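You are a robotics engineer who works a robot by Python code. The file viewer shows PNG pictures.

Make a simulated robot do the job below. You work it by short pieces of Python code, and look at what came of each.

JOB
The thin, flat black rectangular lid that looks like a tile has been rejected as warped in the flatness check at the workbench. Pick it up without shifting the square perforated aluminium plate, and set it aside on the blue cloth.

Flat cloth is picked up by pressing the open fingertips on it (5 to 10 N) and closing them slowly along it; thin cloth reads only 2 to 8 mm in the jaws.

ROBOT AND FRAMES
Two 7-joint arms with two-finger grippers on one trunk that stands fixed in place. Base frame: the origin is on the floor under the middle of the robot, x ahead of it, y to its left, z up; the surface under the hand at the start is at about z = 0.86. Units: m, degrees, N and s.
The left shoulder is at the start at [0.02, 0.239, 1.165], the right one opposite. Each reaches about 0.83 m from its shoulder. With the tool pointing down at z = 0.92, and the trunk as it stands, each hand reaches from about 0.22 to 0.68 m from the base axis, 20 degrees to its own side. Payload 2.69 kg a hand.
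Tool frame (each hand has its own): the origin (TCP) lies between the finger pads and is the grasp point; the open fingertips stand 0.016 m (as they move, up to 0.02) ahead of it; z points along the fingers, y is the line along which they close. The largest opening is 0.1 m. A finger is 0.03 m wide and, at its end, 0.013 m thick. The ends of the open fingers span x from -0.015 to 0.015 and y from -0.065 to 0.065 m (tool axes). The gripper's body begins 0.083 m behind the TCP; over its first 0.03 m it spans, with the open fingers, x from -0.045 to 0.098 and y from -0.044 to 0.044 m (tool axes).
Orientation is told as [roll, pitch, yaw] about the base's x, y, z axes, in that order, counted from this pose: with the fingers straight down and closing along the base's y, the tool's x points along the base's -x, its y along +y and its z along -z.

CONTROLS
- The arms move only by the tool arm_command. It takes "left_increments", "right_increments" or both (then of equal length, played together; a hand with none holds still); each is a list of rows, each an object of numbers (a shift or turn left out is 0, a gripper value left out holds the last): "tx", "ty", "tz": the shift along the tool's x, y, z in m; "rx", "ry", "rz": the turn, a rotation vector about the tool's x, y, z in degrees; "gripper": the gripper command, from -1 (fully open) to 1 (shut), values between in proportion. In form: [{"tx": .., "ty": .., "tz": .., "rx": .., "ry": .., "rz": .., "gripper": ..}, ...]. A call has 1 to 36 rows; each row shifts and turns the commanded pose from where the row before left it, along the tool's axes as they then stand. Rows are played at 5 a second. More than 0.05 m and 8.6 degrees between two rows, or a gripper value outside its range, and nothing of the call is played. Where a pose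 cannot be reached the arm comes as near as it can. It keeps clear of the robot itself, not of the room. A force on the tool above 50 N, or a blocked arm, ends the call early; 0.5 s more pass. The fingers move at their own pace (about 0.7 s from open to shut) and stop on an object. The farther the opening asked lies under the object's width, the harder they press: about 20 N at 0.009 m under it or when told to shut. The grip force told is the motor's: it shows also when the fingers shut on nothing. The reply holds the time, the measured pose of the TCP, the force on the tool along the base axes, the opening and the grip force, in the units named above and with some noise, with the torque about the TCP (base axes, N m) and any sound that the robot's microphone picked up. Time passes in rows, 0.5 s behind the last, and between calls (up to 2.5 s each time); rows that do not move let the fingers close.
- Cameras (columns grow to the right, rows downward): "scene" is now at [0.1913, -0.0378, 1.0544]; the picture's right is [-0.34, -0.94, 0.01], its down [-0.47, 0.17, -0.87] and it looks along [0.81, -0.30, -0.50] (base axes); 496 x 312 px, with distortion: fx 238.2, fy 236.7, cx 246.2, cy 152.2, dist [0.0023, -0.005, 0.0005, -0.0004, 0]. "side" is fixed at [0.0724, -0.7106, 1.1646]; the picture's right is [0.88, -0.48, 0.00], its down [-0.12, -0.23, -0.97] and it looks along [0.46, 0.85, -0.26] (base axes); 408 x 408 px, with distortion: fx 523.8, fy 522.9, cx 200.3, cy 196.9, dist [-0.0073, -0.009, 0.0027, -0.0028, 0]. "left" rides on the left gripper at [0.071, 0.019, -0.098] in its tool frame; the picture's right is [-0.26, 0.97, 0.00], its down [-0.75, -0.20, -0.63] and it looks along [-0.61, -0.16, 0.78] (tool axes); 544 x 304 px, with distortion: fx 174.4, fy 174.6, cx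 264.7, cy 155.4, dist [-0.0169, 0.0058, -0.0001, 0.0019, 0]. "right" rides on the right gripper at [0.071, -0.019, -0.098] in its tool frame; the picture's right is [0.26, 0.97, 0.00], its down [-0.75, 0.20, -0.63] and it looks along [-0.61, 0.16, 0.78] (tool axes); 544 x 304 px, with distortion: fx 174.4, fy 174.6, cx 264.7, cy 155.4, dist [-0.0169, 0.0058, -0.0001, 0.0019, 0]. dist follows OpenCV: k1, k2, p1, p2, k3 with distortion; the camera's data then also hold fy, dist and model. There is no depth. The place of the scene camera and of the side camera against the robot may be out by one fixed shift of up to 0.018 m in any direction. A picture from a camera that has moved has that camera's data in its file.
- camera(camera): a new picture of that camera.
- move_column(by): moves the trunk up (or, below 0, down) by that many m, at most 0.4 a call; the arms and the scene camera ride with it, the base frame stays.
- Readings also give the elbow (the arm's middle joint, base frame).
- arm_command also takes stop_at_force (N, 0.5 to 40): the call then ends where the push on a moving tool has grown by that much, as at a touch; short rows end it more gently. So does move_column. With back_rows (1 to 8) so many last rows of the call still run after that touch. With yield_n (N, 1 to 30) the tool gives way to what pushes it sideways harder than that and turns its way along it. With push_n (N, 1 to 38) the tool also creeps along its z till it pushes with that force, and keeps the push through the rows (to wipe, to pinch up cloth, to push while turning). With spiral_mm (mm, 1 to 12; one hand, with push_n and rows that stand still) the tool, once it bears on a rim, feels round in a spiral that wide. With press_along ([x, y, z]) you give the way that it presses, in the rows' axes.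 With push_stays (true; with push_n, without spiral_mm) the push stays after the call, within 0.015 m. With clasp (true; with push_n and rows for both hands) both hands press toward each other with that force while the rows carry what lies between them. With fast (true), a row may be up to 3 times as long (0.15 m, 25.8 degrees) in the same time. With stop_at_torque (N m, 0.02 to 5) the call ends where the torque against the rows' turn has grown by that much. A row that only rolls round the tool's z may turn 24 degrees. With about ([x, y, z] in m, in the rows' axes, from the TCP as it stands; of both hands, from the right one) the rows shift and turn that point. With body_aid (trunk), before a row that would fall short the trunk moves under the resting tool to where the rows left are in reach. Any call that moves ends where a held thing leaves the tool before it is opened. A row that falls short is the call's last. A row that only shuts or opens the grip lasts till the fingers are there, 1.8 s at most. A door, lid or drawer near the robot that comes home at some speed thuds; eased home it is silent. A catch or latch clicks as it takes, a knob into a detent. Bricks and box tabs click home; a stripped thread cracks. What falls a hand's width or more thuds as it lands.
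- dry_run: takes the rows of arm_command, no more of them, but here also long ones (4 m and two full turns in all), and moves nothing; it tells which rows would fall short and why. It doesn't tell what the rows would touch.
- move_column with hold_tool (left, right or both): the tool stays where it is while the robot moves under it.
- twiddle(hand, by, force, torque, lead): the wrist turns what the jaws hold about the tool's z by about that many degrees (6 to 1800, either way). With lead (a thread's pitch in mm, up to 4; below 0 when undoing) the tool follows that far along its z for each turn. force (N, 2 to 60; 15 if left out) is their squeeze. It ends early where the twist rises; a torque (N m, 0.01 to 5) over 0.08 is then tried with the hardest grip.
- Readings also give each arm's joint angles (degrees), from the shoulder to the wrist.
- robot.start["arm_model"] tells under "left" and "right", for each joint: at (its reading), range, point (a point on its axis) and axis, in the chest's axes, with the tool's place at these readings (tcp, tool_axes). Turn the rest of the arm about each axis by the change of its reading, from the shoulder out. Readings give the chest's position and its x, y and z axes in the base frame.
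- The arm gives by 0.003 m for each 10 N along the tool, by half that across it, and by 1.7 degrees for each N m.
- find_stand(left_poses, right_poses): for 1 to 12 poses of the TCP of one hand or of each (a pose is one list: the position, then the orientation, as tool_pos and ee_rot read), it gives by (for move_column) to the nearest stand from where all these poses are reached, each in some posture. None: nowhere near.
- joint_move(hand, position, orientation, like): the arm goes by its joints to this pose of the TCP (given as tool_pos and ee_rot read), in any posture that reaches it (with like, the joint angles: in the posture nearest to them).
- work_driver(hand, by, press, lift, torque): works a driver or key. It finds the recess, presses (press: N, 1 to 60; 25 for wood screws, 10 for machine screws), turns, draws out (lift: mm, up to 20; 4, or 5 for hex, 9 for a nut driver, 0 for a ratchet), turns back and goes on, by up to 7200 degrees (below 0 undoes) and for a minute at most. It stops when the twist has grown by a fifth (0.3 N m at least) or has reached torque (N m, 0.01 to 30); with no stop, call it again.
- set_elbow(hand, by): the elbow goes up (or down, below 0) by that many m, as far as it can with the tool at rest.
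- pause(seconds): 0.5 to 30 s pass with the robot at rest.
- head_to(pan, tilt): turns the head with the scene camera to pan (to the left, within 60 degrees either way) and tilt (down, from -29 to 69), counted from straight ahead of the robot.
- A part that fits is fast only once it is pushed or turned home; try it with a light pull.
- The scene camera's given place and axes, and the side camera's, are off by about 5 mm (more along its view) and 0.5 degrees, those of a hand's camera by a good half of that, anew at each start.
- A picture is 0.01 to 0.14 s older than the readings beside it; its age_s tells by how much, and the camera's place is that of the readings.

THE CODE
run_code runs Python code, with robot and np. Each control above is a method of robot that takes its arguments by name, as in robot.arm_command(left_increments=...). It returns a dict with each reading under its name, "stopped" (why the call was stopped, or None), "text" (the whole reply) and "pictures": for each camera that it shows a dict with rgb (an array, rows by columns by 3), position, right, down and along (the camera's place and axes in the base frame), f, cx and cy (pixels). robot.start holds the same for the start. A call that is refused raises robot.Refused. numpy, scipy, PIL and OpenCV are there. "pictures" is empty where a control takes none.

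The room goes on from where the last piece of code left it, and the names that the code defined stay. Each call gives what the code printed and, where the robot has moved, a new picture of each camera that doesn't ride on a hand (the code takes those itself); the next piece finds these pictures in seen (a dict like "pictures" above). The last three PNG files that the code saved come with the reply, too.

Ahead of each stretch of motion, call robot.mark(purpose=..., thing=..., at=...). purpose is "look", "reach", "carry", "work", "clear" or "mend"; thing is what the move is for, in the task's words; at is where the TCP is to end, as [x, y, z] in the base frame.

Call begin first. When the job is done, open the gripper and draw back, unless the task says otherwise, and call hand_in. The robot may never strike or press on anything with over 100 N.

Request:
begin()

```text
The code runs in /workdir/runs/start0.
time_s: 0.0
left_tool_pos: [0.4314, 0.0103, 1.0595]
left_ee_rot: [0.1, 0.0, 0.0]
left_ft_force: [-0.5, -0.2, 0.9]
left_torque: [0.01, 0.02, 0.01]
left_finger_gap: 0.0999
left_grasp_force: 0.0
left_joint angles: [148.1, -9.0, 33.5, 94.4, -13.6, -54.1, 41.1]
left_elbow: [0.2092, 0.1728, 1.4172]
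right_tool_pos: [0.3753, -0.2619, 1.088]
right_ee_rot: [0.0, 0.1, 0.0]
right_ft_force: [-0.2, -0.8, 0.7]
right_torque: [0.01, 0.04, 0.0]
right_finger_gap: 0.0999
right_grasp_force: 0.1
right_joint angles: [168.7, 1.9, -3.1, 120.1, -1.6, -47.6, -2.3]
right_elbow: [0.112, -0.2502, 1.4756]
trunk travel left (down, up): [-0.391, 0.299]
chest position: [0.0197, 0.0012, 1.1637]
chest axes: [[0.9999, -0.0002, -0.0172], [0.0002, 1.0, 0.0], [0.0172, 0.0, 0.9999]]
head pan, tilt: [-20.1, 28.9]
at 0 s; pictures: scene, side
```

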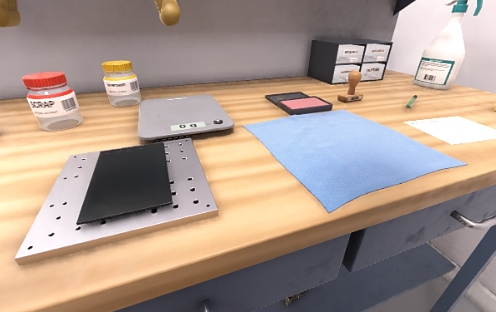

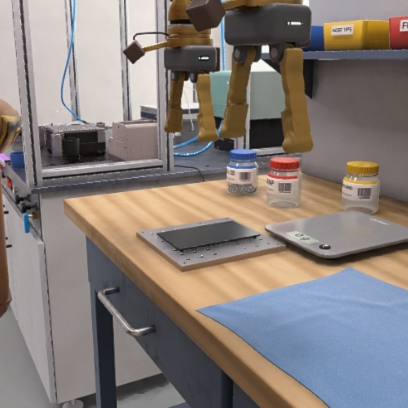

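```python
from PIL import Image
import cv2
print(robot.start.keys())
P={}
def snap(c,name=None,s=3):
    r=robot.camera(camera=c)
    p=r['pictures'][c]
    P[name or c]=p
    im=Image.fromarray(p['rgb'])
    im.resize((im.width*s,im.height*s),Image.BICUBIC).save((name or c)+'.png')
    return p
for c in ['right','left','side','scene']:
    p=snap(c)
    print(c,{k:v for k,v in p.items() if k!='rgb'})
print(robot.start['arm_model'])
```

```text
dict_keys(['stopped', 'text', 'time_s', 'left_tool_pos', 'left_ee_rot', 'left_ft_force', 'left_torque', 'left_finger_gap', 'left_grasp_force', 'left_joint angles', 'left_elbow', 'right_tool_pos', 'right_ee_rot', 'right_ft_force', 'right_torque', 'right_finger_gap', 'right_grasp_force', 'right_joint angles', 'right_elbow', 'trunk travel left (down, up)', 'chest position', 'chest axes', 'head pan, tilt', 'pictures', 'arm_model'])
right {'position': array([ 0.3056, -0.2807,  1.187 ]), 'right': array([-0.2567,  0.9665,  0.0021]), 'down': array([0.7519, 0.1983, 0.6287]), 'along': array([ 0.6072,  0.163 , -0.7776]), 'f': 174.4, 'cx': 264.7, 'cy': 155.4, 'fy': 174.6, 'dist': array([-0.0169,  0.0058, -0.0001,  0.0019,  0.    ]), 'model': 'radial', 'age_s': 0.096}
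left {'position': array([0.3598, 0.0272, 1.1578]), 'right': array([0.2568, 0.9664, 0.0016]), 'down': array([ 0.7521, -0.2009,  0.6276]), 'along': array([ 0.6069, -0.16  , -0.7785]), 'f': 174.4, 'cx': 264.7, 'cy': 155.4, 'fy': 174.6, 'dist': array([-0.0169,  0.0058, -0.0001,  0.0019,  0.    ]), 'model': 'radial', 'age_s': 0.105}
side {'position': array([ 0.0724, -0.7106,  1.1646]), 'right': array([ 0.8797, -0.4755,  0.    ]), 'down': array([-0.122 , -0.2257, -0.9665]), 'along': array([ 0.4596,  0.8503, -0.2566]), 'f': 523.8, 'cx': 200.3, 'cy': 196.9, 'fy': 522.9, 'dist': array([-0.0073, -0.009 ,  0.0027, -0.0028,  0.    ]), 'model': 'radial', 'age_s': 0.082}
scene {'position': array([ 0.1913, -0.0378,  1.0544]), 'right': array([-0.3434, -0.9392,  0.0059]), 'down': array([-0.4684,  0.1658, -0.8678]), 'along': array([ 0.8141, -0.3008, -0.4968]), 'f': 238.2, 'cx': 246.2, 'cy': 152.2, 'fy': 236.7, 'dist': array([ 0.0023, -0.005 ,  0.0005, -0.0004,  0.    ]), 'model': 'radial', 'age_s': 0.101}
{'left': {'at': [148.12, -9.02, 33.52, 94.44, -13.65, -54.11, 41.12], 'range': [[-66.0, 170.0], [-23.0, 147.0], [-147.0, 147.0], [2.0, 144.0], [-164.0, 164.0], [-115.0, 115.0], [-172.0, 172.0]], 'point': [[-0.0001, 0.1698, 0.0004], [-0.0001, 0.2389, 0.0004], [0.049, 0.2237, 0.0824], [0.1833, 0.1722, 0.2588], [0.2597, 0.1157, 0.2287], [0.3871, 0.0081, 0.1141], [0.389, 0.0082, 0.0591]], 'axis': [[0.0, -1.0, 0.0], [-0.8581, 0.0, 0.5135], [-0.5071, 0.1567, -0.8475], [0.5409, 0.8234, -0.1715], [-0.6297, 0.5316, 0.5664], [-0.6572, -0.7533, -0.0236], [-0.0336, -0.002, 0.9994]], 'slides': [False, False, False, False, False, False, False], 'tcp': [0.394, 0.0085, -0.0908], 'tool_axes': [[-0.9994, -0.0001, -0.0336], [-0.0001, 1.0, 0.002], [0.0336, 0.002, -0.9994]]}, 'right': {'at': [168.66, 1.93, -3.09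, 120.08, -1.64, -47.58, -2.31], 'range': [[-66.0, 170.0], [-23.0, 147.0], [-147.0, 147.0], [2.0, 144.0], [-164.0, 164.0], [-115.0, 115.0], [-172.0, 172.0]], 'point': [[-0.0001, -0.1697, 0.0004], [-0.0001, -0.2388, 0.0004], [0.0173, -0.242, 0.0955], [0.0869, -0.2512, 0.312], [0.1784, -0.2557, 0.2727], [0.3321, -0.2617, 0.1412], [0.3339, -0.2617, 0.0862]], 'axis': [[0.0, -1.0, 0.0], [0.9837, 0.0, -0.1798], [0.1797, -0.0336, 0.9832], [0.0591, 0.998, 0.0233], [0.7597, -0.0298, -0.6496], [-0.0405, -0.9992, -0.0015], [0.0333, 0.0001, -0.9994]], 'slides': [False, False, False, False, False, False, False], 'tcp': [0.3389, -0.2617, -0.0637], 'tool_axes': [[-0.9994, 0.0002, -0.0333], [0.0002, 1.0, 0.0002], [0.0333, 0.0001, -0.9994]]}}
at 0 s; pictures: left.png, side.png, scene.png
```

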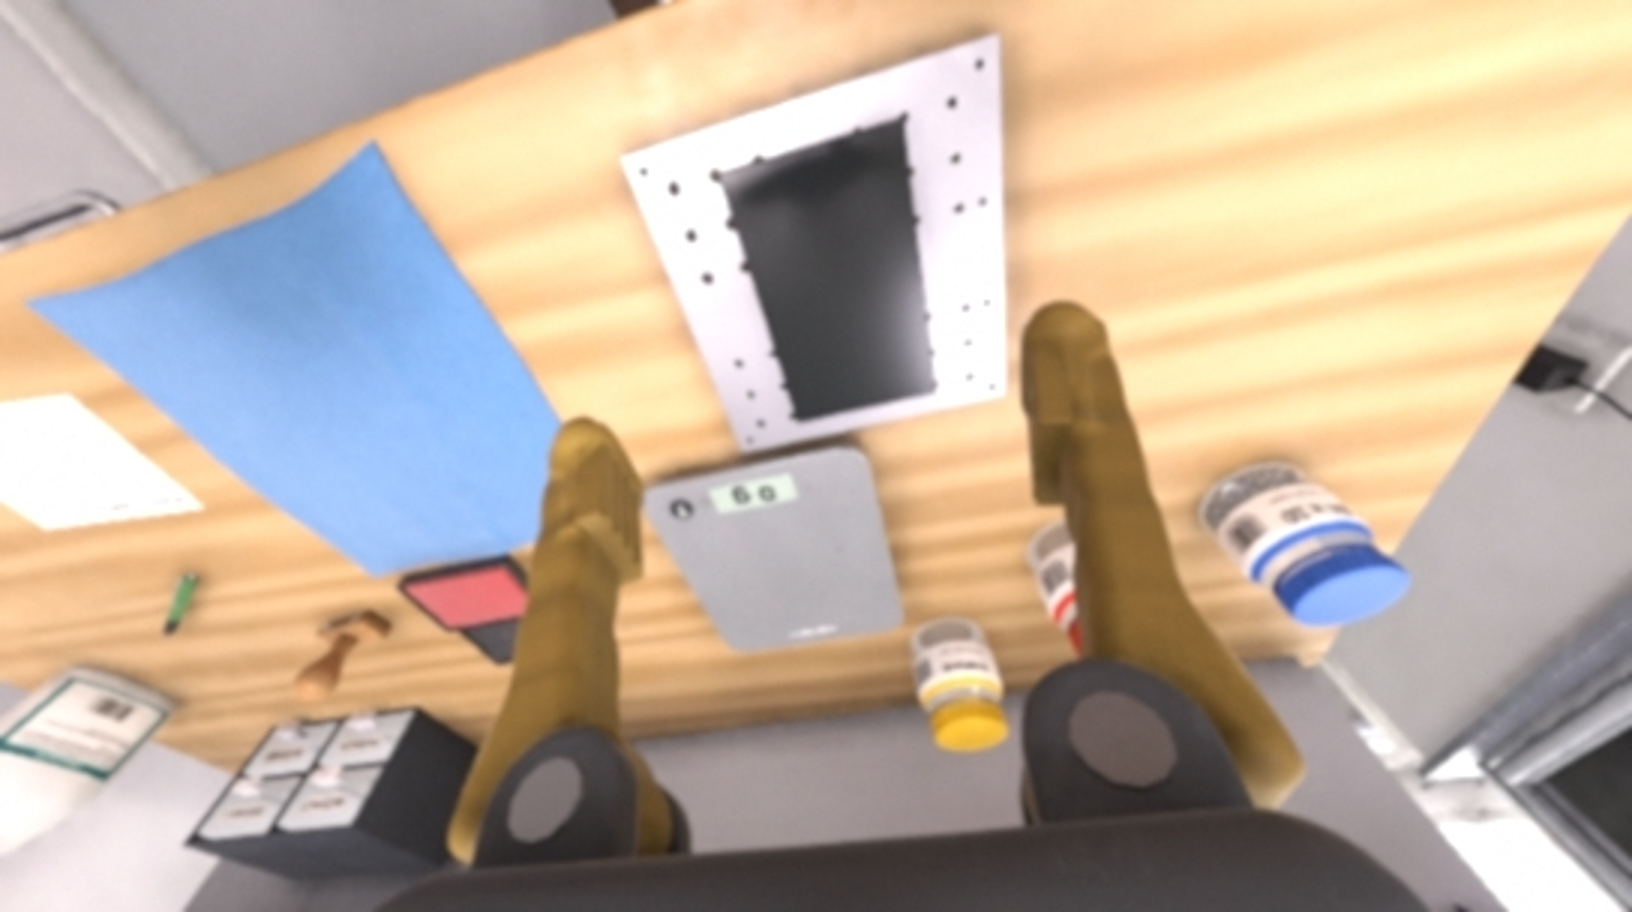

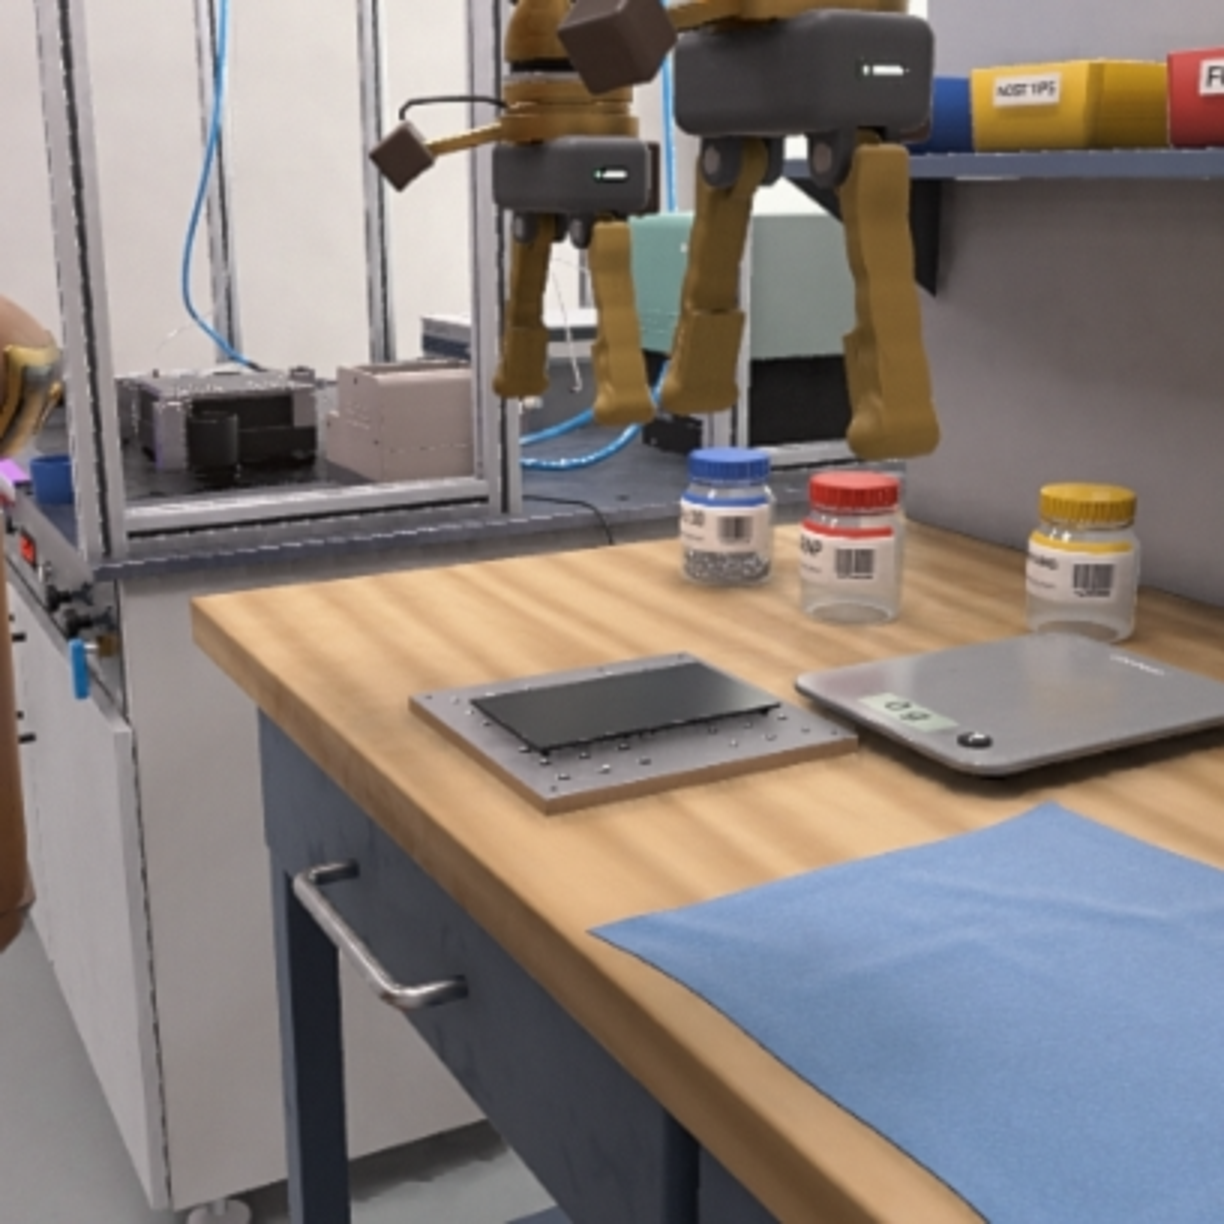

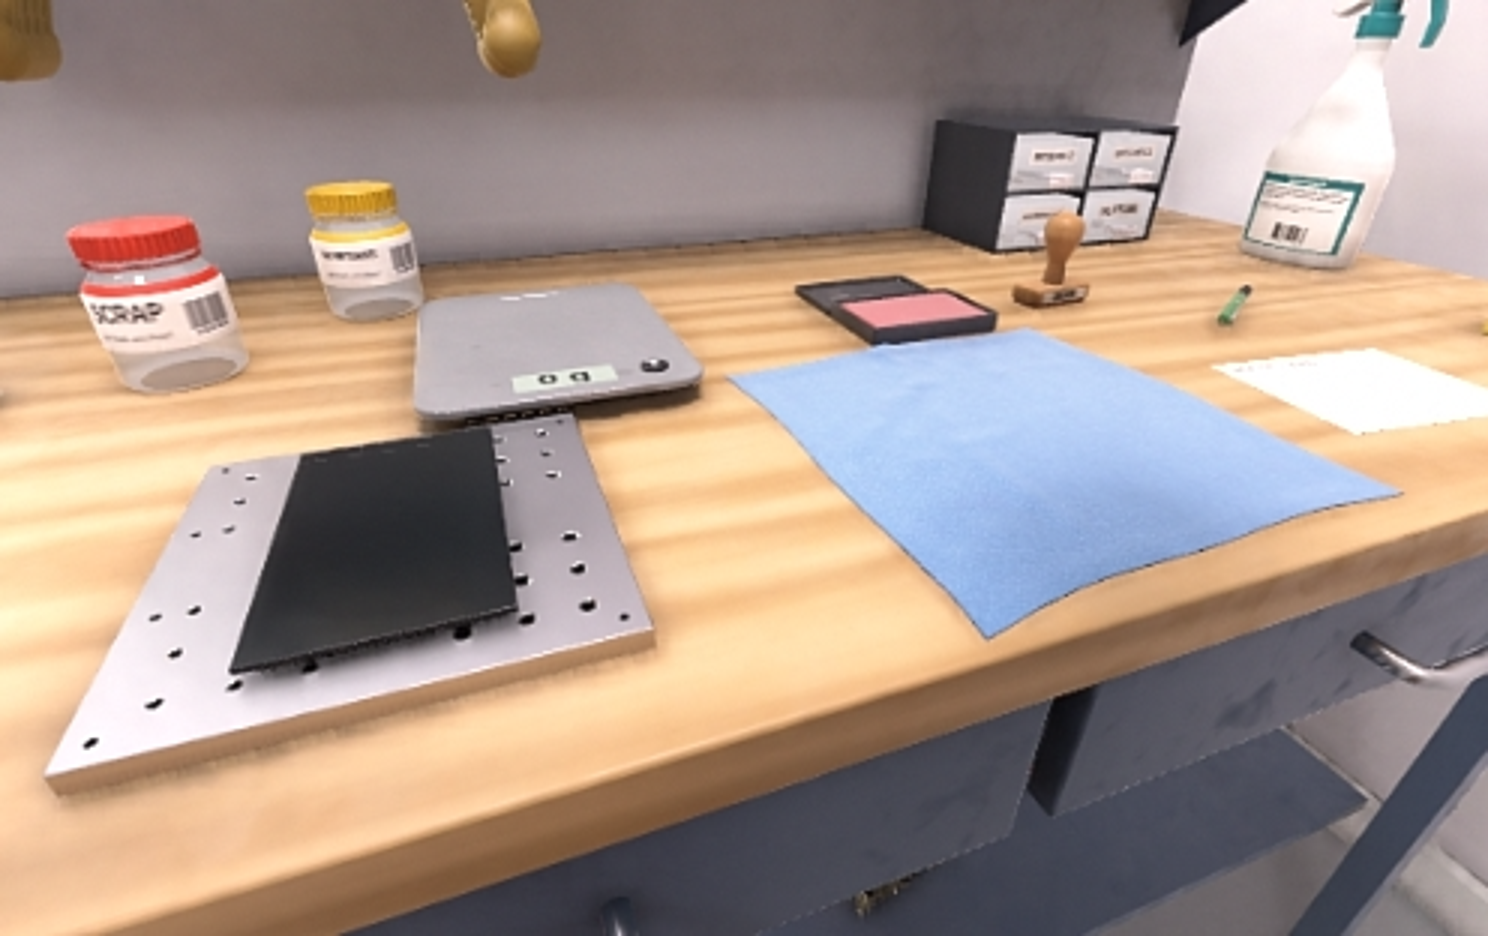

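```python
def avg(c,n=6):
    ims=[];
    for i in range(n):
        p=robot.camera(camera=c)['pictures'][c]; ims.append(p['rgb'].astype(float))
    p=dict(p); p['rgb']=np.mean(ims,0).round().astype(np.uint8); return p
def crop(p,box,s,name,gamma=1):
    a=p['rgb']
    if gamma!=1: a=(255*(a/255.)**gamma).astype(np.uint8)
    im=Image.fromarray(a).crop(box); im.resize((im.width*s,im.height*s),Image.BICUBIC).save(name)
for c in ['scene','side','left','right']: P[c]=avg(c)
crop(P['scene'],(0,125,230,275),7,'a.png',0.7)
crop(P['side'],(130,205,295,280),10,'b.png',0.7)
crop(P['left'],(195,0,355,160),8,'c.png',0.8)
```

```text
at 0 s; pictures: a.png, b.png, c.png
```

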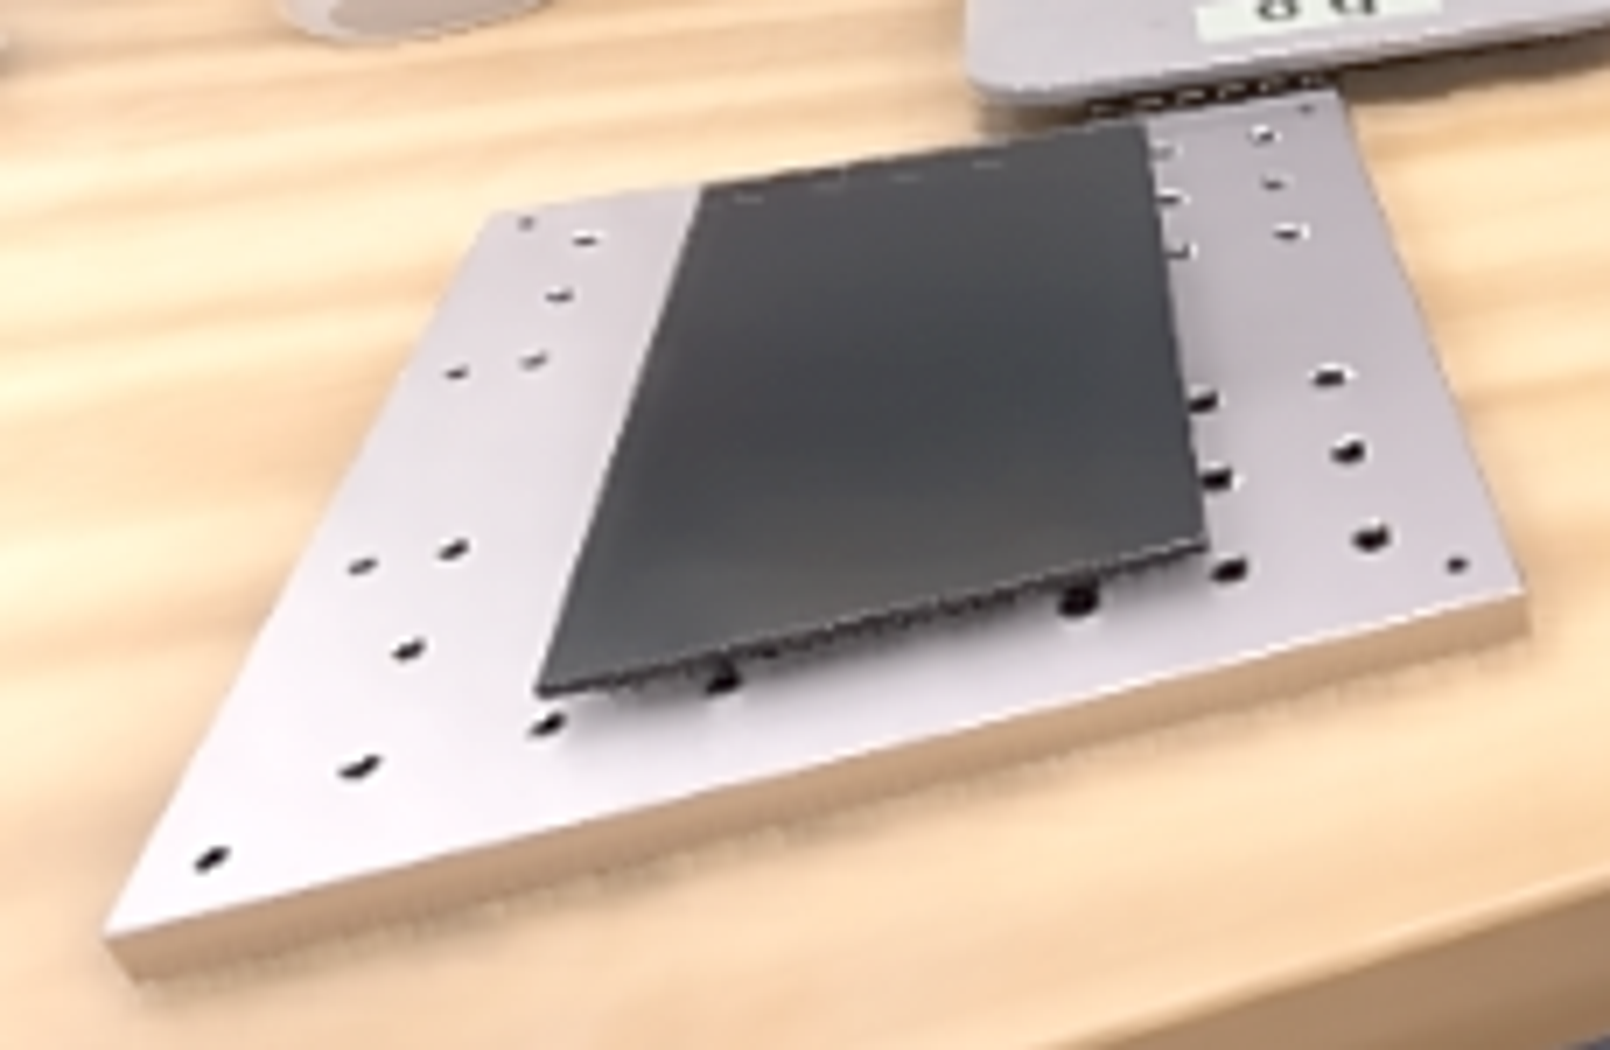

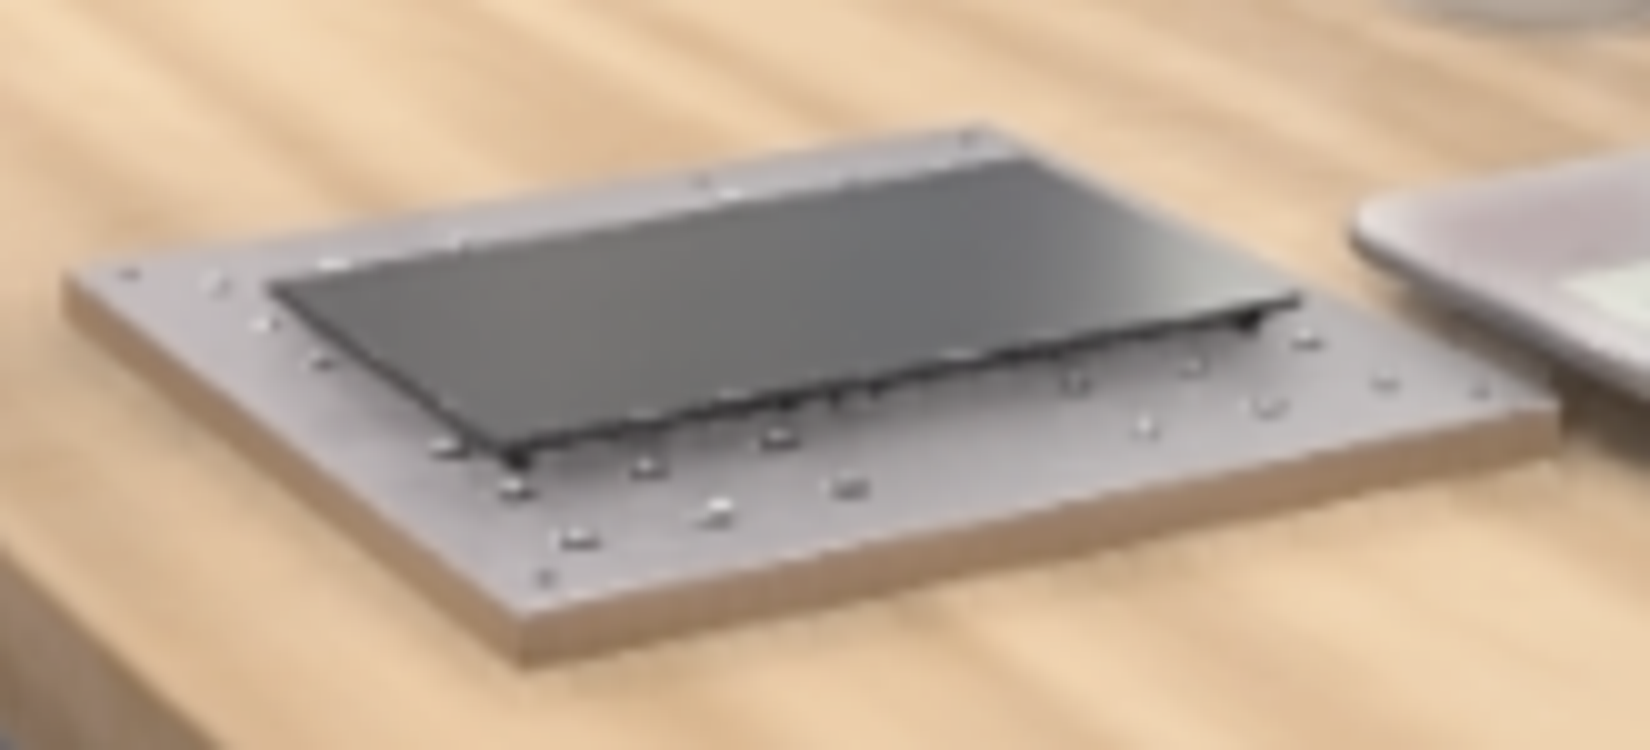

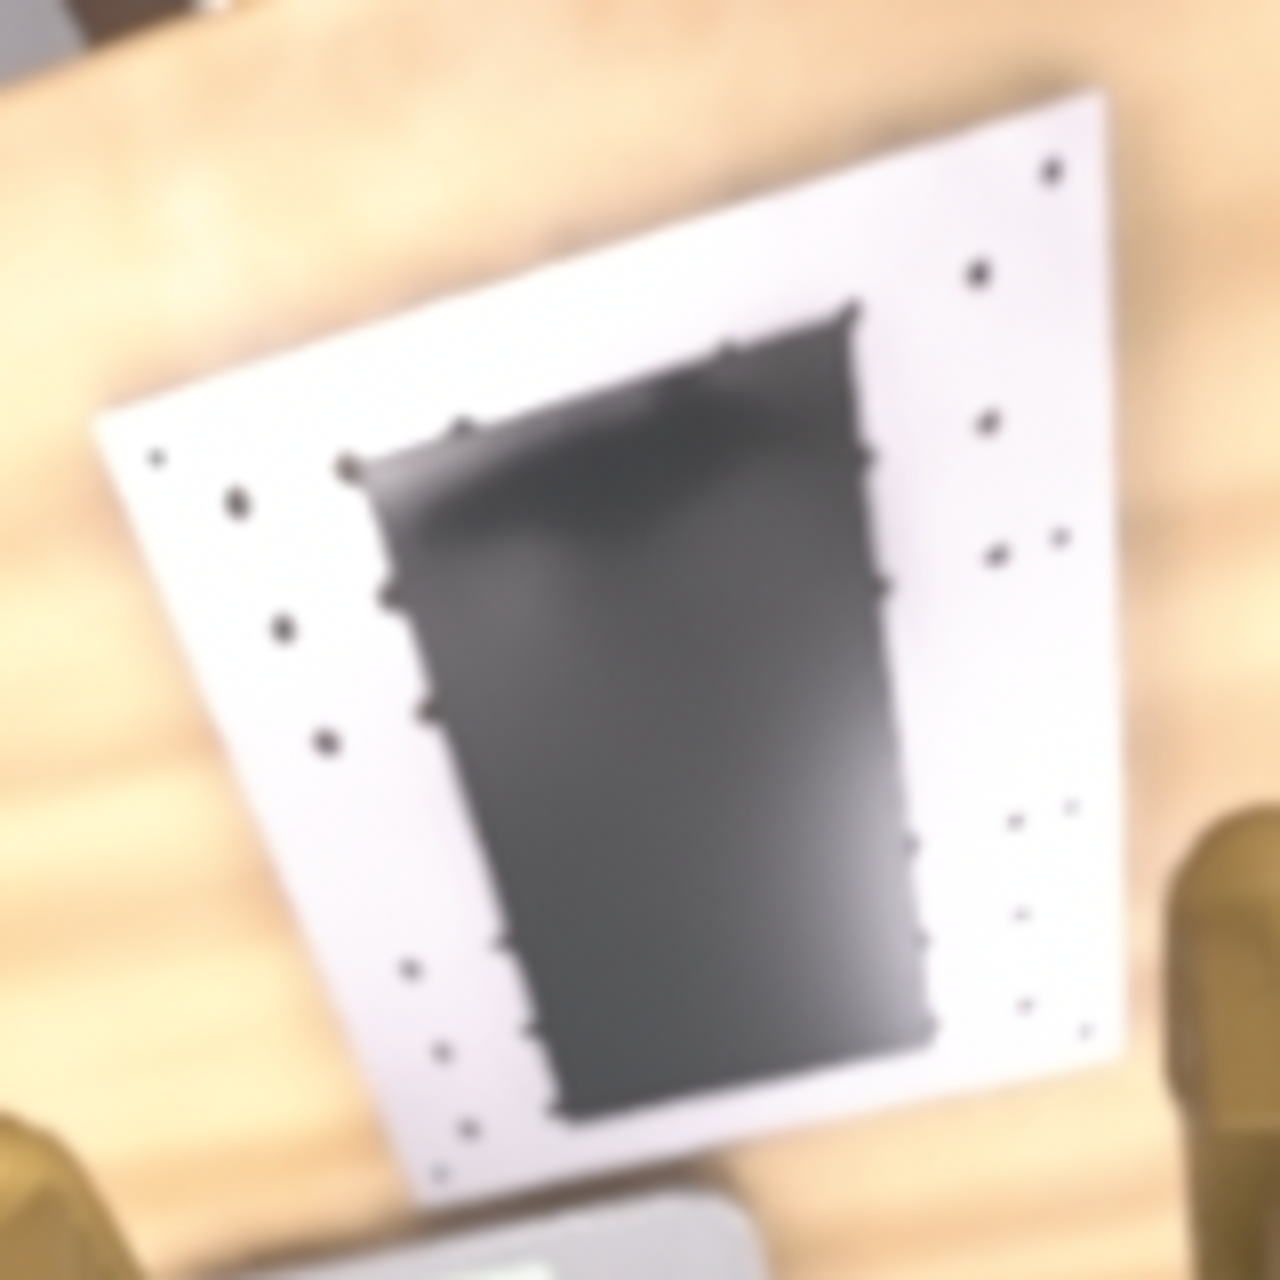

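View /workdir/runs/start0/right.png

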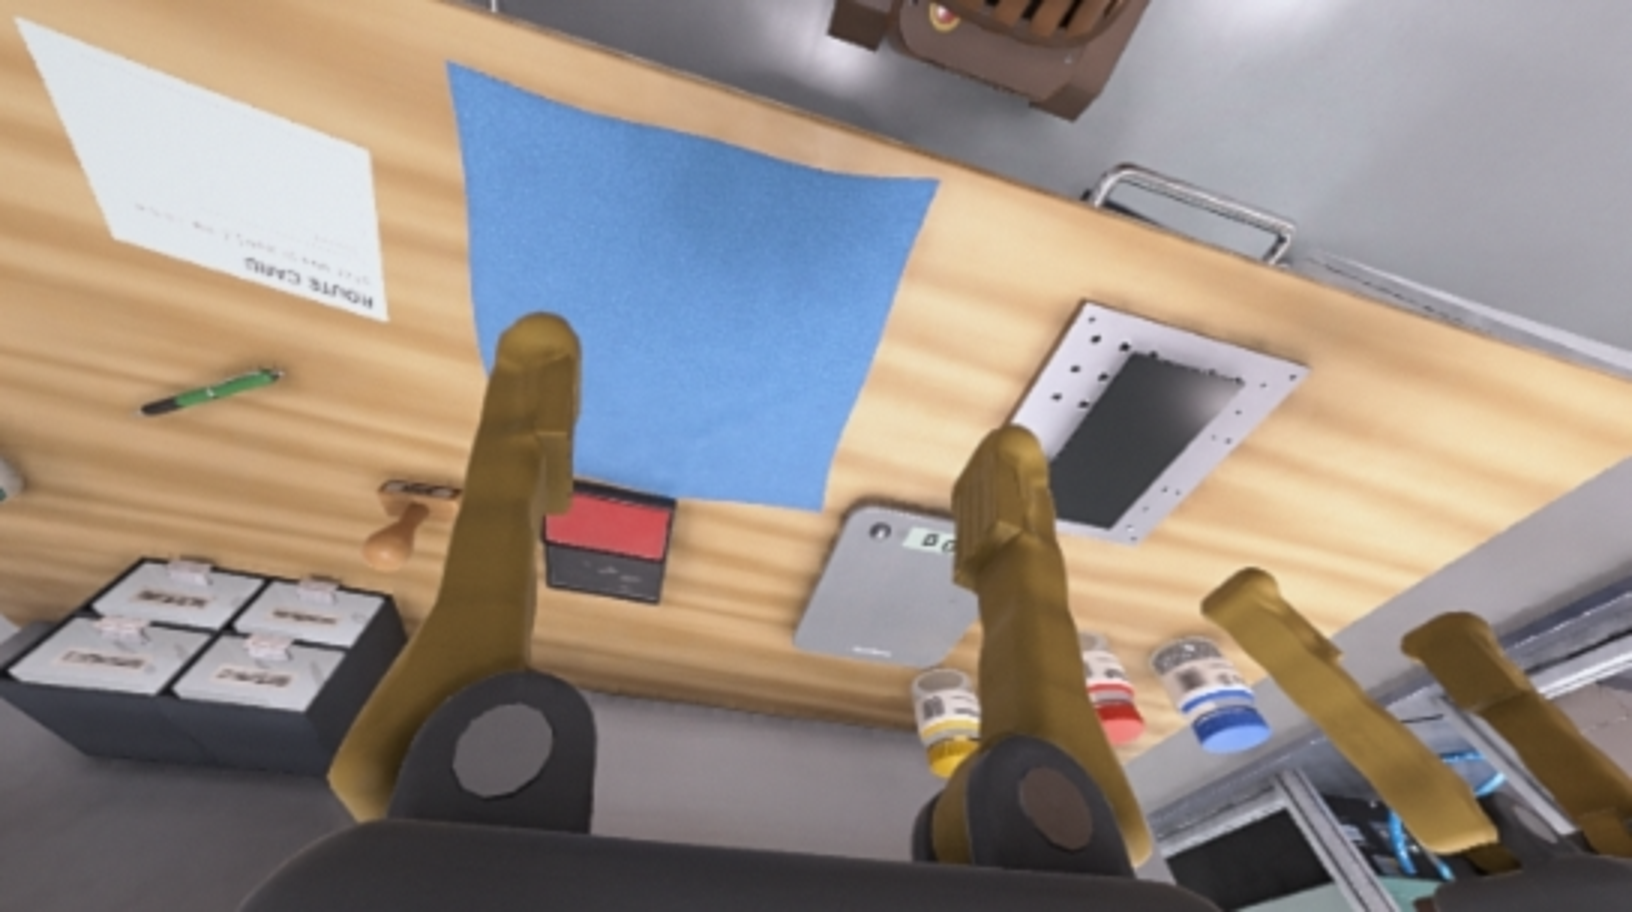

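```python
crop(P['right'],(325,90,445,190),12,'a.png',0.8)
def ray(p,uv):
    K=np.array([[p['f'],0,p['cx']],[0,p.get('fy',p['f']),p['cy']],[0,0,1]])
    x=cv2.undistortPoints(np.array([[uv]],float),K,np.array(p['dist']))[0,0]
    d=p['right']*x[0]+p['down']*x[1]+p['along']; return np.array(p['position']),d/np.linalg.norm(d)
def proj(p,X):
    K=np.array([[p['f'],0,p['cx']],[0,p.get('fy',p['f']),p['cy']],[0,0,1]])
    X=np.atleast_2d(X)-p['position']; Xc=np.stack([X@p['right'],X@p['down'],X@p['along']],1)
    return cv2.projectPoints(Xc,np.zeros(3),np.zeros(3),K,np.array(p['dist']))[0][:,0]
def tri(rs):
    A=sum(np.eye(3)-np.outer(d,d) for o,d in rs); b=sum((np.eye(3)-np.outer(d,d))@o for o,d in rs)
    X=np.linalg.solve(A,b); return X,[round(float(np.linalg.norm(np.cross(X-o,d))),4) for o,d in rs]
def onz(p,uv,z):
    o,d=ray(p,uv); return o+d*(z-o[2])/d[2]
def U(pts,box,s): return [(box[0]+x/s-.5,box[1]+y/s-.5) for x,y in pts]
# order near-left, near-right, far-right, far-left
lid={'scene':U([(537,686),(1208,538),(1146,123),(702,186)],(0,125),7),
'side':U([(266,284),(503,443),(1303,294),(1030,157)],(130,205),10),
'left':U([(852,312),(358,465),(568,1128),(936,1043)],(195,0),8)}
pl={'scene':U([(103,933),(1526,586),(1338,90),(490,215)],(0,125),7),
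'side':U([(62,273),(523,619),(1560,404),(988,121)],(130,205),10),
'left':U([(1105,88),(90,422),(420,1210),(1128,1055)],(195,0),8)}
np.set_printoptions(precision=4,suppress=True)
for nm,D in (('lid',lid),('plate',pl)):
    for i in range(4):
        print(nm,i,*tri([ray(P[c],D[c][i]) for c in D]), 'z.87',[onz(P[c],D[c][i],0.87 if nm=='plate' else 0.875)[:2] for c in D])
```

```text
lid 0 [0.401  0.0624 0.8799] [0.0044, 0.0042, 0.008] z.87 [array([0.4089, 0.0611]), array([0.4104, 0.0736]), array([0.396 , 0.0688])]
lid 1 [ 0.4011 -0.0263  0.8797] [0.0051, 0.0048, 0.0088] z.87 [array([ 0.409, -0.031]), array([ 0.4119, -0.015 ]), array([ 0.3962, -0.0201])]
lid 2 [ 0.5504 -0.0262  0.878 ] [0.0049, 0.0049, 0.009] z.87 [array([ 0.5619, -0.0304]), array([ 0.5634, -0.0152]), array([ 0.5447, -0.0199])]
lid 3 [0.5507 0.0628 0.8781] [0.0047, 0.0057, 0.0098] z.87 [array([0.5628, 0.0617]), array([0.5636, 0.0732]), array([0.5437, 0.069 ])]
plate 0 [0.3822 0.1068 0.8723] [0.0037, 0.0038, 0.0072] z.87 [array([0.386 , 0.1051]), array([0.3873, 0.1097]), array([0.377 , 0.1125])]
plate 1 [ 0.3824 -0.0717  0.8713] [0.0049, 0.0042, 0.0081] z.87 [array([ 0.3867, -0.0768]), array([ 0.388 , -0.0699]), array([ 0.3776, -0.0653])]
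plate 2 [ 0.5704 -0.0716  0.8696] [0.0048, 0.0044, 0.0085] z.87 [array([ 0.5751, -0.0761]), array([ 0.5772, -0.0689]), array([ 0.5627, -0.0643])]
plate 3 [0.5705 0.1087 0.8697] [0.0045, 0.0051, 0.0092] z.87 [array([0.5741, 0.1054]), array([0.5772, 0.1102]), array([0.5621, 0.1138])]
at 0 s; pictures: a.png
```

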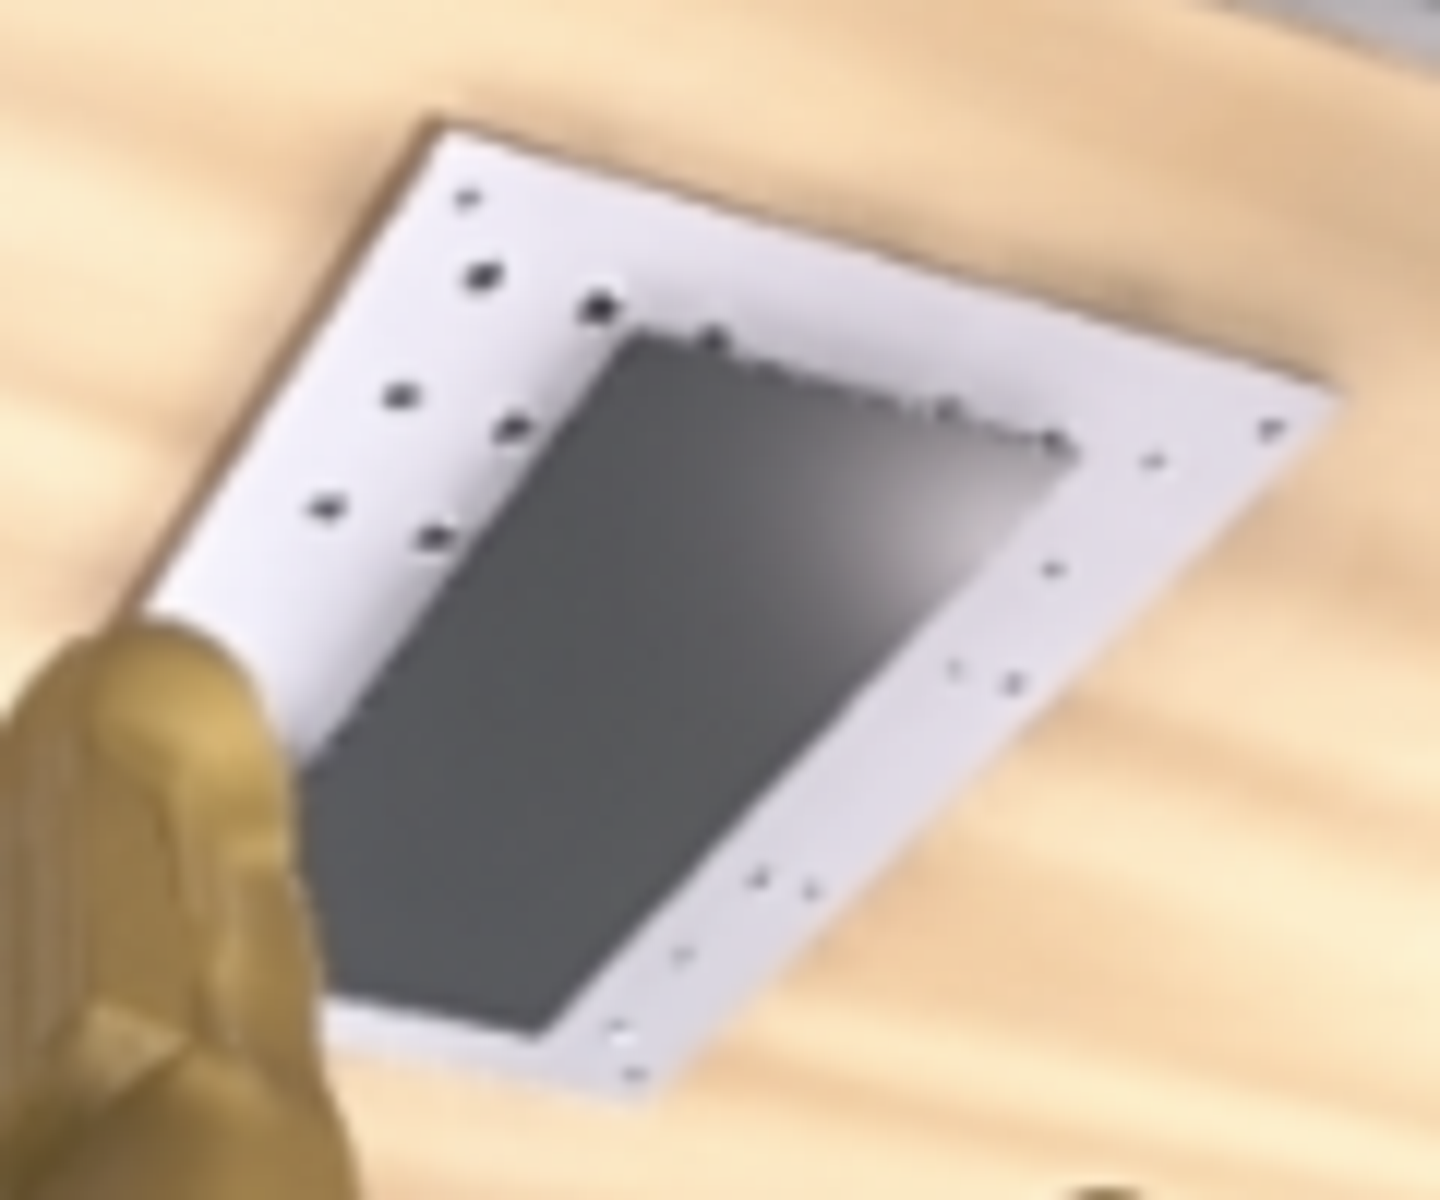

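```python
from scipy.optimize import least_squares
from scipy.spatial.transform import Rotation as Rot
lid['right']=U([(1082,452),(634,327),(0,0),(537,1040)],(325,90),12); lid['right'][2]=None
pl['right']=U([(1347,397),(443,128),(0,0),(648,1107)],(325,90),12); pl['right'][2]=None
def rect(c,L,W,yaw):
    R=Rot.from_euler('z',yaw).as_matrix()
    return np.array([c+R@np.array([a*L/2,b*W/2,0]) for a,b in ((-1,1),(-1,-1),(1,-1),(1,1))])
def adj(p,dt,dr):
    q=dict(p);R=Rot.from_rotvec(dr).as_matrix();q['position']=p['position']+dt
    for k in('right','down','along'):q[k]=R@p[k]
    return q
cams=['scene','side','left','right']
def unpack(x):
    C={}
    for i,c in enumerate(cams):
        v=x[12+6*i:18+6*i]; C[c]=adj(P[c],v[:3]+(x[36:39] if i<2 else 0),v[3:])
    return rect(x[0:3],*x[3:6]),rect(x[6:9],*x[9:12]),C
def res(x):
    A,B,C=unpack(x);r=[]
    for D,X in((lid,A),(pl,B)):
        for c in cams:
            uv=proj(C[c],X)
            for i in range(4):
                if D[c][i] is not None: r+=list((uv[i]-D[c][i])/0.5)
    for i in range(4):
        v=x[12+6*i:18+6*i];k=1 if i<2 else .55
        r+=list(v[:3]/(.004*k))+list(v[3:]/np.radians(.4*k))
    r+=list(x[36:39]/.009)
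    return np.array(r)
x0=np.r_[.475,.02,.878,.15,.09,0,.475,.02,.87,.186,.18,0,np.zeros(27)]
s=least_squares(res,x0,x_scale=0.01);print(s.cost,s.x[:12]);print(s.x[12:36].reshape(4,6),s.x[36:])
print(np.sqrt(np.diag(np.linalg.inv(s.jac.T@s.jac)))[:12])
A,B,C=unpack(s.x)
cl={'scene':U([(988,638),(1403,492),(1028,328),(727,378)],(0,0),3),'right':U([(940,180),(447,60),(0,0),(822,511)],(0,0),3),'left':U([(374,141),(26,302),(376,576),(0,0)],(0,0),3),'side':U([(588,931),(0,0),(0,0),(1052,802)],(0,0),3)}
for i in range(4): print('cloth',*tri([ray(C[c],cl[c][i]) for c in cl if cl[c][i][0]>0]))
print('plate bottom',tri([ray(C['scene'],U([(1528,632)],(0,125),7)[0]),ray(C['side'],U([(523,670)],(130,205),10)[0])]))
for h in ('left','right'):
    for y in (-0.23,-0.30):
        try: print(h,y,robot.find_stand(**{h+'_poses':[[.47,.024,.89,0,0,0],[.47,y,.88,0,0,0]]})['text'])
        except Exception as e: print(e)
```

```text
6.997655275109088 [0.4724 0.0222 0.8735 0.1493 0.0894 0.0005 0.4726 0.0221 0.8654 0.1874
 0.1801 0.0017]
[[-0.0011  0.0026 -0.0001 -0.     -0.0013 -0.0018]
 [ 0.0002 -0.0014 -0.0012  0.0023  0.0015  0.0031]
 [ 0.0013 -0.0017 -0.0004 -0.0007 -0.0006 -0.0021]
 [-0.001   0.0013  0.0007  0.0013  0.0003  0.0028]] [-0.0046  0.0061 -0.0065]
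[0.0021 0.0021 0.0028 0.0012 0.0008 0.0038 0.0021 0.0021 0.0028 0.0014
 0.0014 0.0032]
cloth [ 0.34   -0.1849  0.8576] [0.0008, 0.0003, 0.0006, 0.0002]
cloth [ 0.3542 -0.4469  0.8571] [0.0003, 0.0006, 0.0006]
cloth [ 0.6174 -0.4326  0.8579] [0.0001, 0.0001]
cloth [ 0.6034 -0.1744  0.8579] [0.0005, 0.0006, 0.001]
plate bottom (array([ 0.3788, -0.0676,  0.8568]), [0.0005, 0.0005])
left -0.23 by: None
left -0.3 by: None
right -0.23 by: 0.2
right -0.3 by: 0.2
at 0 s; pictures: scene, side
```

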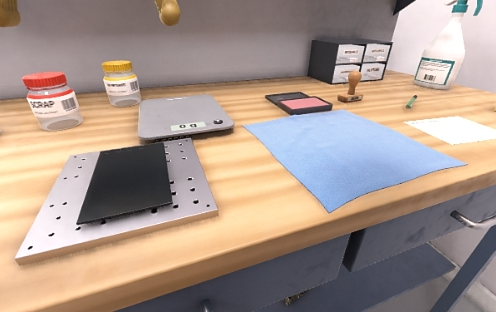

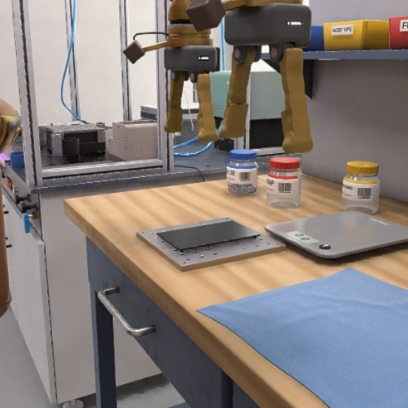

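```python
R0=np.diag([-1.,1,-1])
def Rm(e): return Rot.from_euler('xyz',e,degrees=True).as_matrix()@R0
def rows_from(poses,p0,Rs,grip=None):
    out=[];p=np.array(p0,float);R=Rs
    for i,(q,Q) in enumerate(poses):
        t=R.T@(np.array(q)-p); r=Rot.from_matrix(R.T@Q).as_rotvec(degrees=True)
        d=dict(zip(['tx','ty','tz','rx','ry','rz'],map(float,np.r_[t,r])))
        if grip is not None: d['gripper']=float(grip)
        out.append(d);p=np.array(q,float);R=Q
    return out
st=robot.start
def dry(h,L):
    rows=rows_from([(l[:3],Rm(l[3:])) for l in L],st[h+'_tool_pos'],Rm(st[h+'_ee_rot']))
    print(h,robot.dry_run(**{h+'_increments':rows})['text'],'\n')
for h in('left','right'):
    dry(h,[[.472,.022,.95,0,0,0],[.472,.022,.884,0,0,0],[.472,.022,.94,0,0,0],[.472,-.1,.94,0,0,0],[.46,-.24,.94,0,0,0],[.46,-.24,.875,0,0,0],[.478,-.31,.875,0,0,0]])
```

```text
left left hand would fall short: row 5, 6, 7 (row 5: the arm would meet the robot's body; short by 0.082 m and 0.0 degrees; no clear posture reaches the last pose from here; with body_aid the robot looks for a place from which the rows are in reach) 

right right hand would fall short: row 1, 2, 3, 4 (row 1: the arm would meet the other arm; short by 0.115 m and 0.0 degrees; another posture of the arm reaches the last pose; with body_aid the robot looks for a place from which the rows are in reach)
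at 0 s; pictures: scene, side
```

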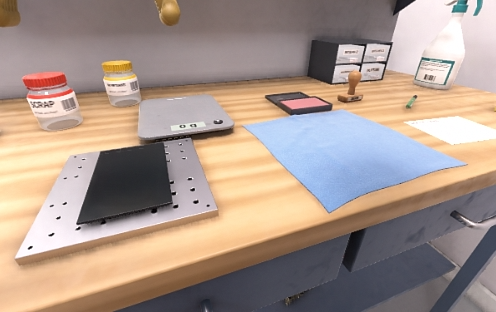

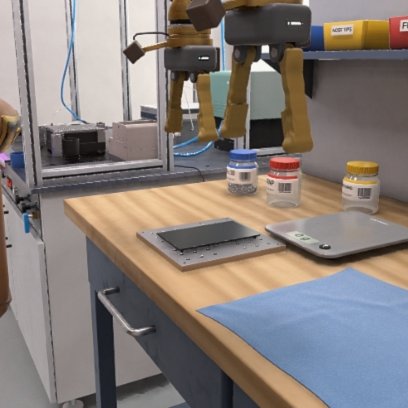

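```python
def dry2(LL,RR):
    kw={h+'_increments':rows_from([(l[:3],Rm(l[3:])) for l in L],st[h+'_tool_pos'],Rm(st[h+'_ee_rot'])) for h,L in(('left',LL),('right',RR))}
    print(robot.dry_run(**kw)['text'],'\n')
RR=[[.42,-.12,1.03,0,0,0],[.472,.022,.95,0,0,0],[.472,.022,.884,0,0,0],[.472,.022,.94,0,0,0],[.472,-.1,.94,0,0,0],[.478,-.31,.93,0,0,0],[.478,-.31,.875,0,0,0]]
for y in(.2,.24,.28):
    print(y);dry2([[.41,y*.7,1.06,0,0,0]]+[[.40,y,1.06,0,0,0]]*6,RR)
print('table left corner',onz(C['side'],(64,199),.857),'blue jar',onz(C['side'],(242,191),.857))
```

```text
0.2
every row is in reach 

0.24
every row is in reach 

0.28
every row is in reach 

table left corner [0.3316 0.4245 0.857 ] blue jar [0.7154 0.2958 0.857 ]
at 0 s; pictures: scene, side
```

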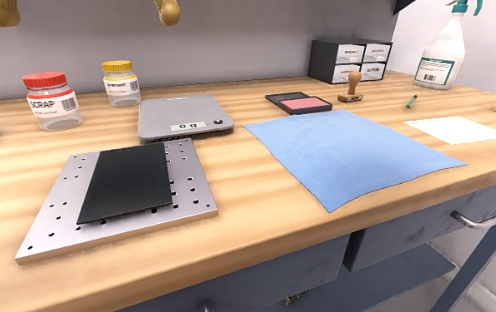

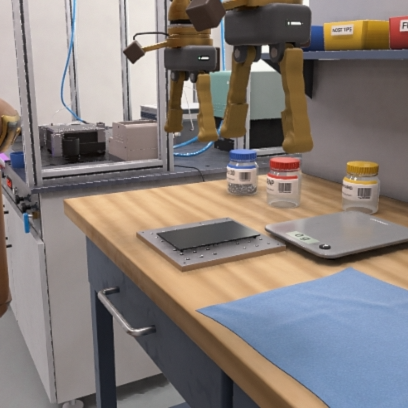

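```python
Rd=Rm([0,0,0])
def ease(n): 
    t=np.arange(1,n+1)/n; return t*t*(3-2*t)
def bez(pts,t):
    pts=[np.array(p,float) for p in pts]
    while len(pts)>1: pts=[a*(1-t)+b*t for a,b in zip(pts,pts[1:])]
    return pts[0]
pre=np.array([.4724,.0222,.918])
n=15
r0=np.array(st['right_tool_pos']);l0=np.array(st['left_tool_pos'])
RP=[(bez([r0,[.43,-.12,1.03],[.4724,.0222,1.0],pre],t),Rd) for t in ease(n)]
LP=[(bez([l0,[.40,.24,1.06]],t),Rd) for t in list(ease(9))+[1]*(n-9)]
kw=dict(left_increments=rows_from(LP,l0,Rm(st['left_ee_rot'])),right_increments=rows_from(RP,r0,Rm(st['right_ee_rot']),-1))
d=robot.dry_run(**kw)['text'];print(d,max(np.linalg.norm([r['tx'],r['ty'],r['tz']]) for v in kw.values() for r in v))
if 'every row' in d:
    robot.mark(purpose='reach',thing='black lid',at=[.4724,.0222,.883])
    r=robot.arm_command(**kw);print(r['text'])
    Q={c:avg(c) for c in cams}
    crop(Q['right'],(0,0,544,304),3,'a.png',.8);crop(Q['left'],(0,0,544,304),3,'b.png');crop(Q['scene'],(0,75,230,275),6,'c.png',.8)
```

```text
every row is in reach 0.04019019852631233
time_s: 4.2
left_tool_pos: [0.397, 0.2396, 1.06]
left_ee_rot: [0.1, 0.1, 0.0]
left_ft_force: [0.3, 0.3, 0.3]
left_torque: [-0.02, 0.05, -0.01]
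left_finger_gap: 0.0999
left_grasp_force: 0.1
left_joint angles: [160.6, 17.0, 12.2, 117.8, -27.4, -48.2, 25.1]
left_elbow: [0.1501, 0.3262, 1.4494]
right_tool_pos: [0.4718, 0.0234, 0.9177]
right_ee_rot: [0.0, 0.2, 0.0]
right_ft_force: [0.5, 0.2, -0.2]
right_torque: [-0.01, 0.01, -0.05]
right_finger_gap: 0.0999
right_grasp_force: 0.0
right_joint angles: [124.9, -15.2, 30.9, 82.1, -25.0, -45.2, 47.9]
right_elbow: [0.2872, -0.138, 1.318]
left joints allow a turn about the tool's z of: [230.0, -160.0]
right joints allow a turn about the tool's z of: [10.0, -240.0]
trunk travel left (down, up): [-0.391, 0.299]
chest position: [0.0197, 0.0013, 1.1636]
chest axes: [[0.9999, -0.0001, -0.0172], [0.0001, 1.0, -0.0001], [0.0172, 0.0001, 0.9999]]
head pan, tilt: [-20.1, 28.9]
at 4 s; pictures: scene, side, a.png, b.png, c.png
```

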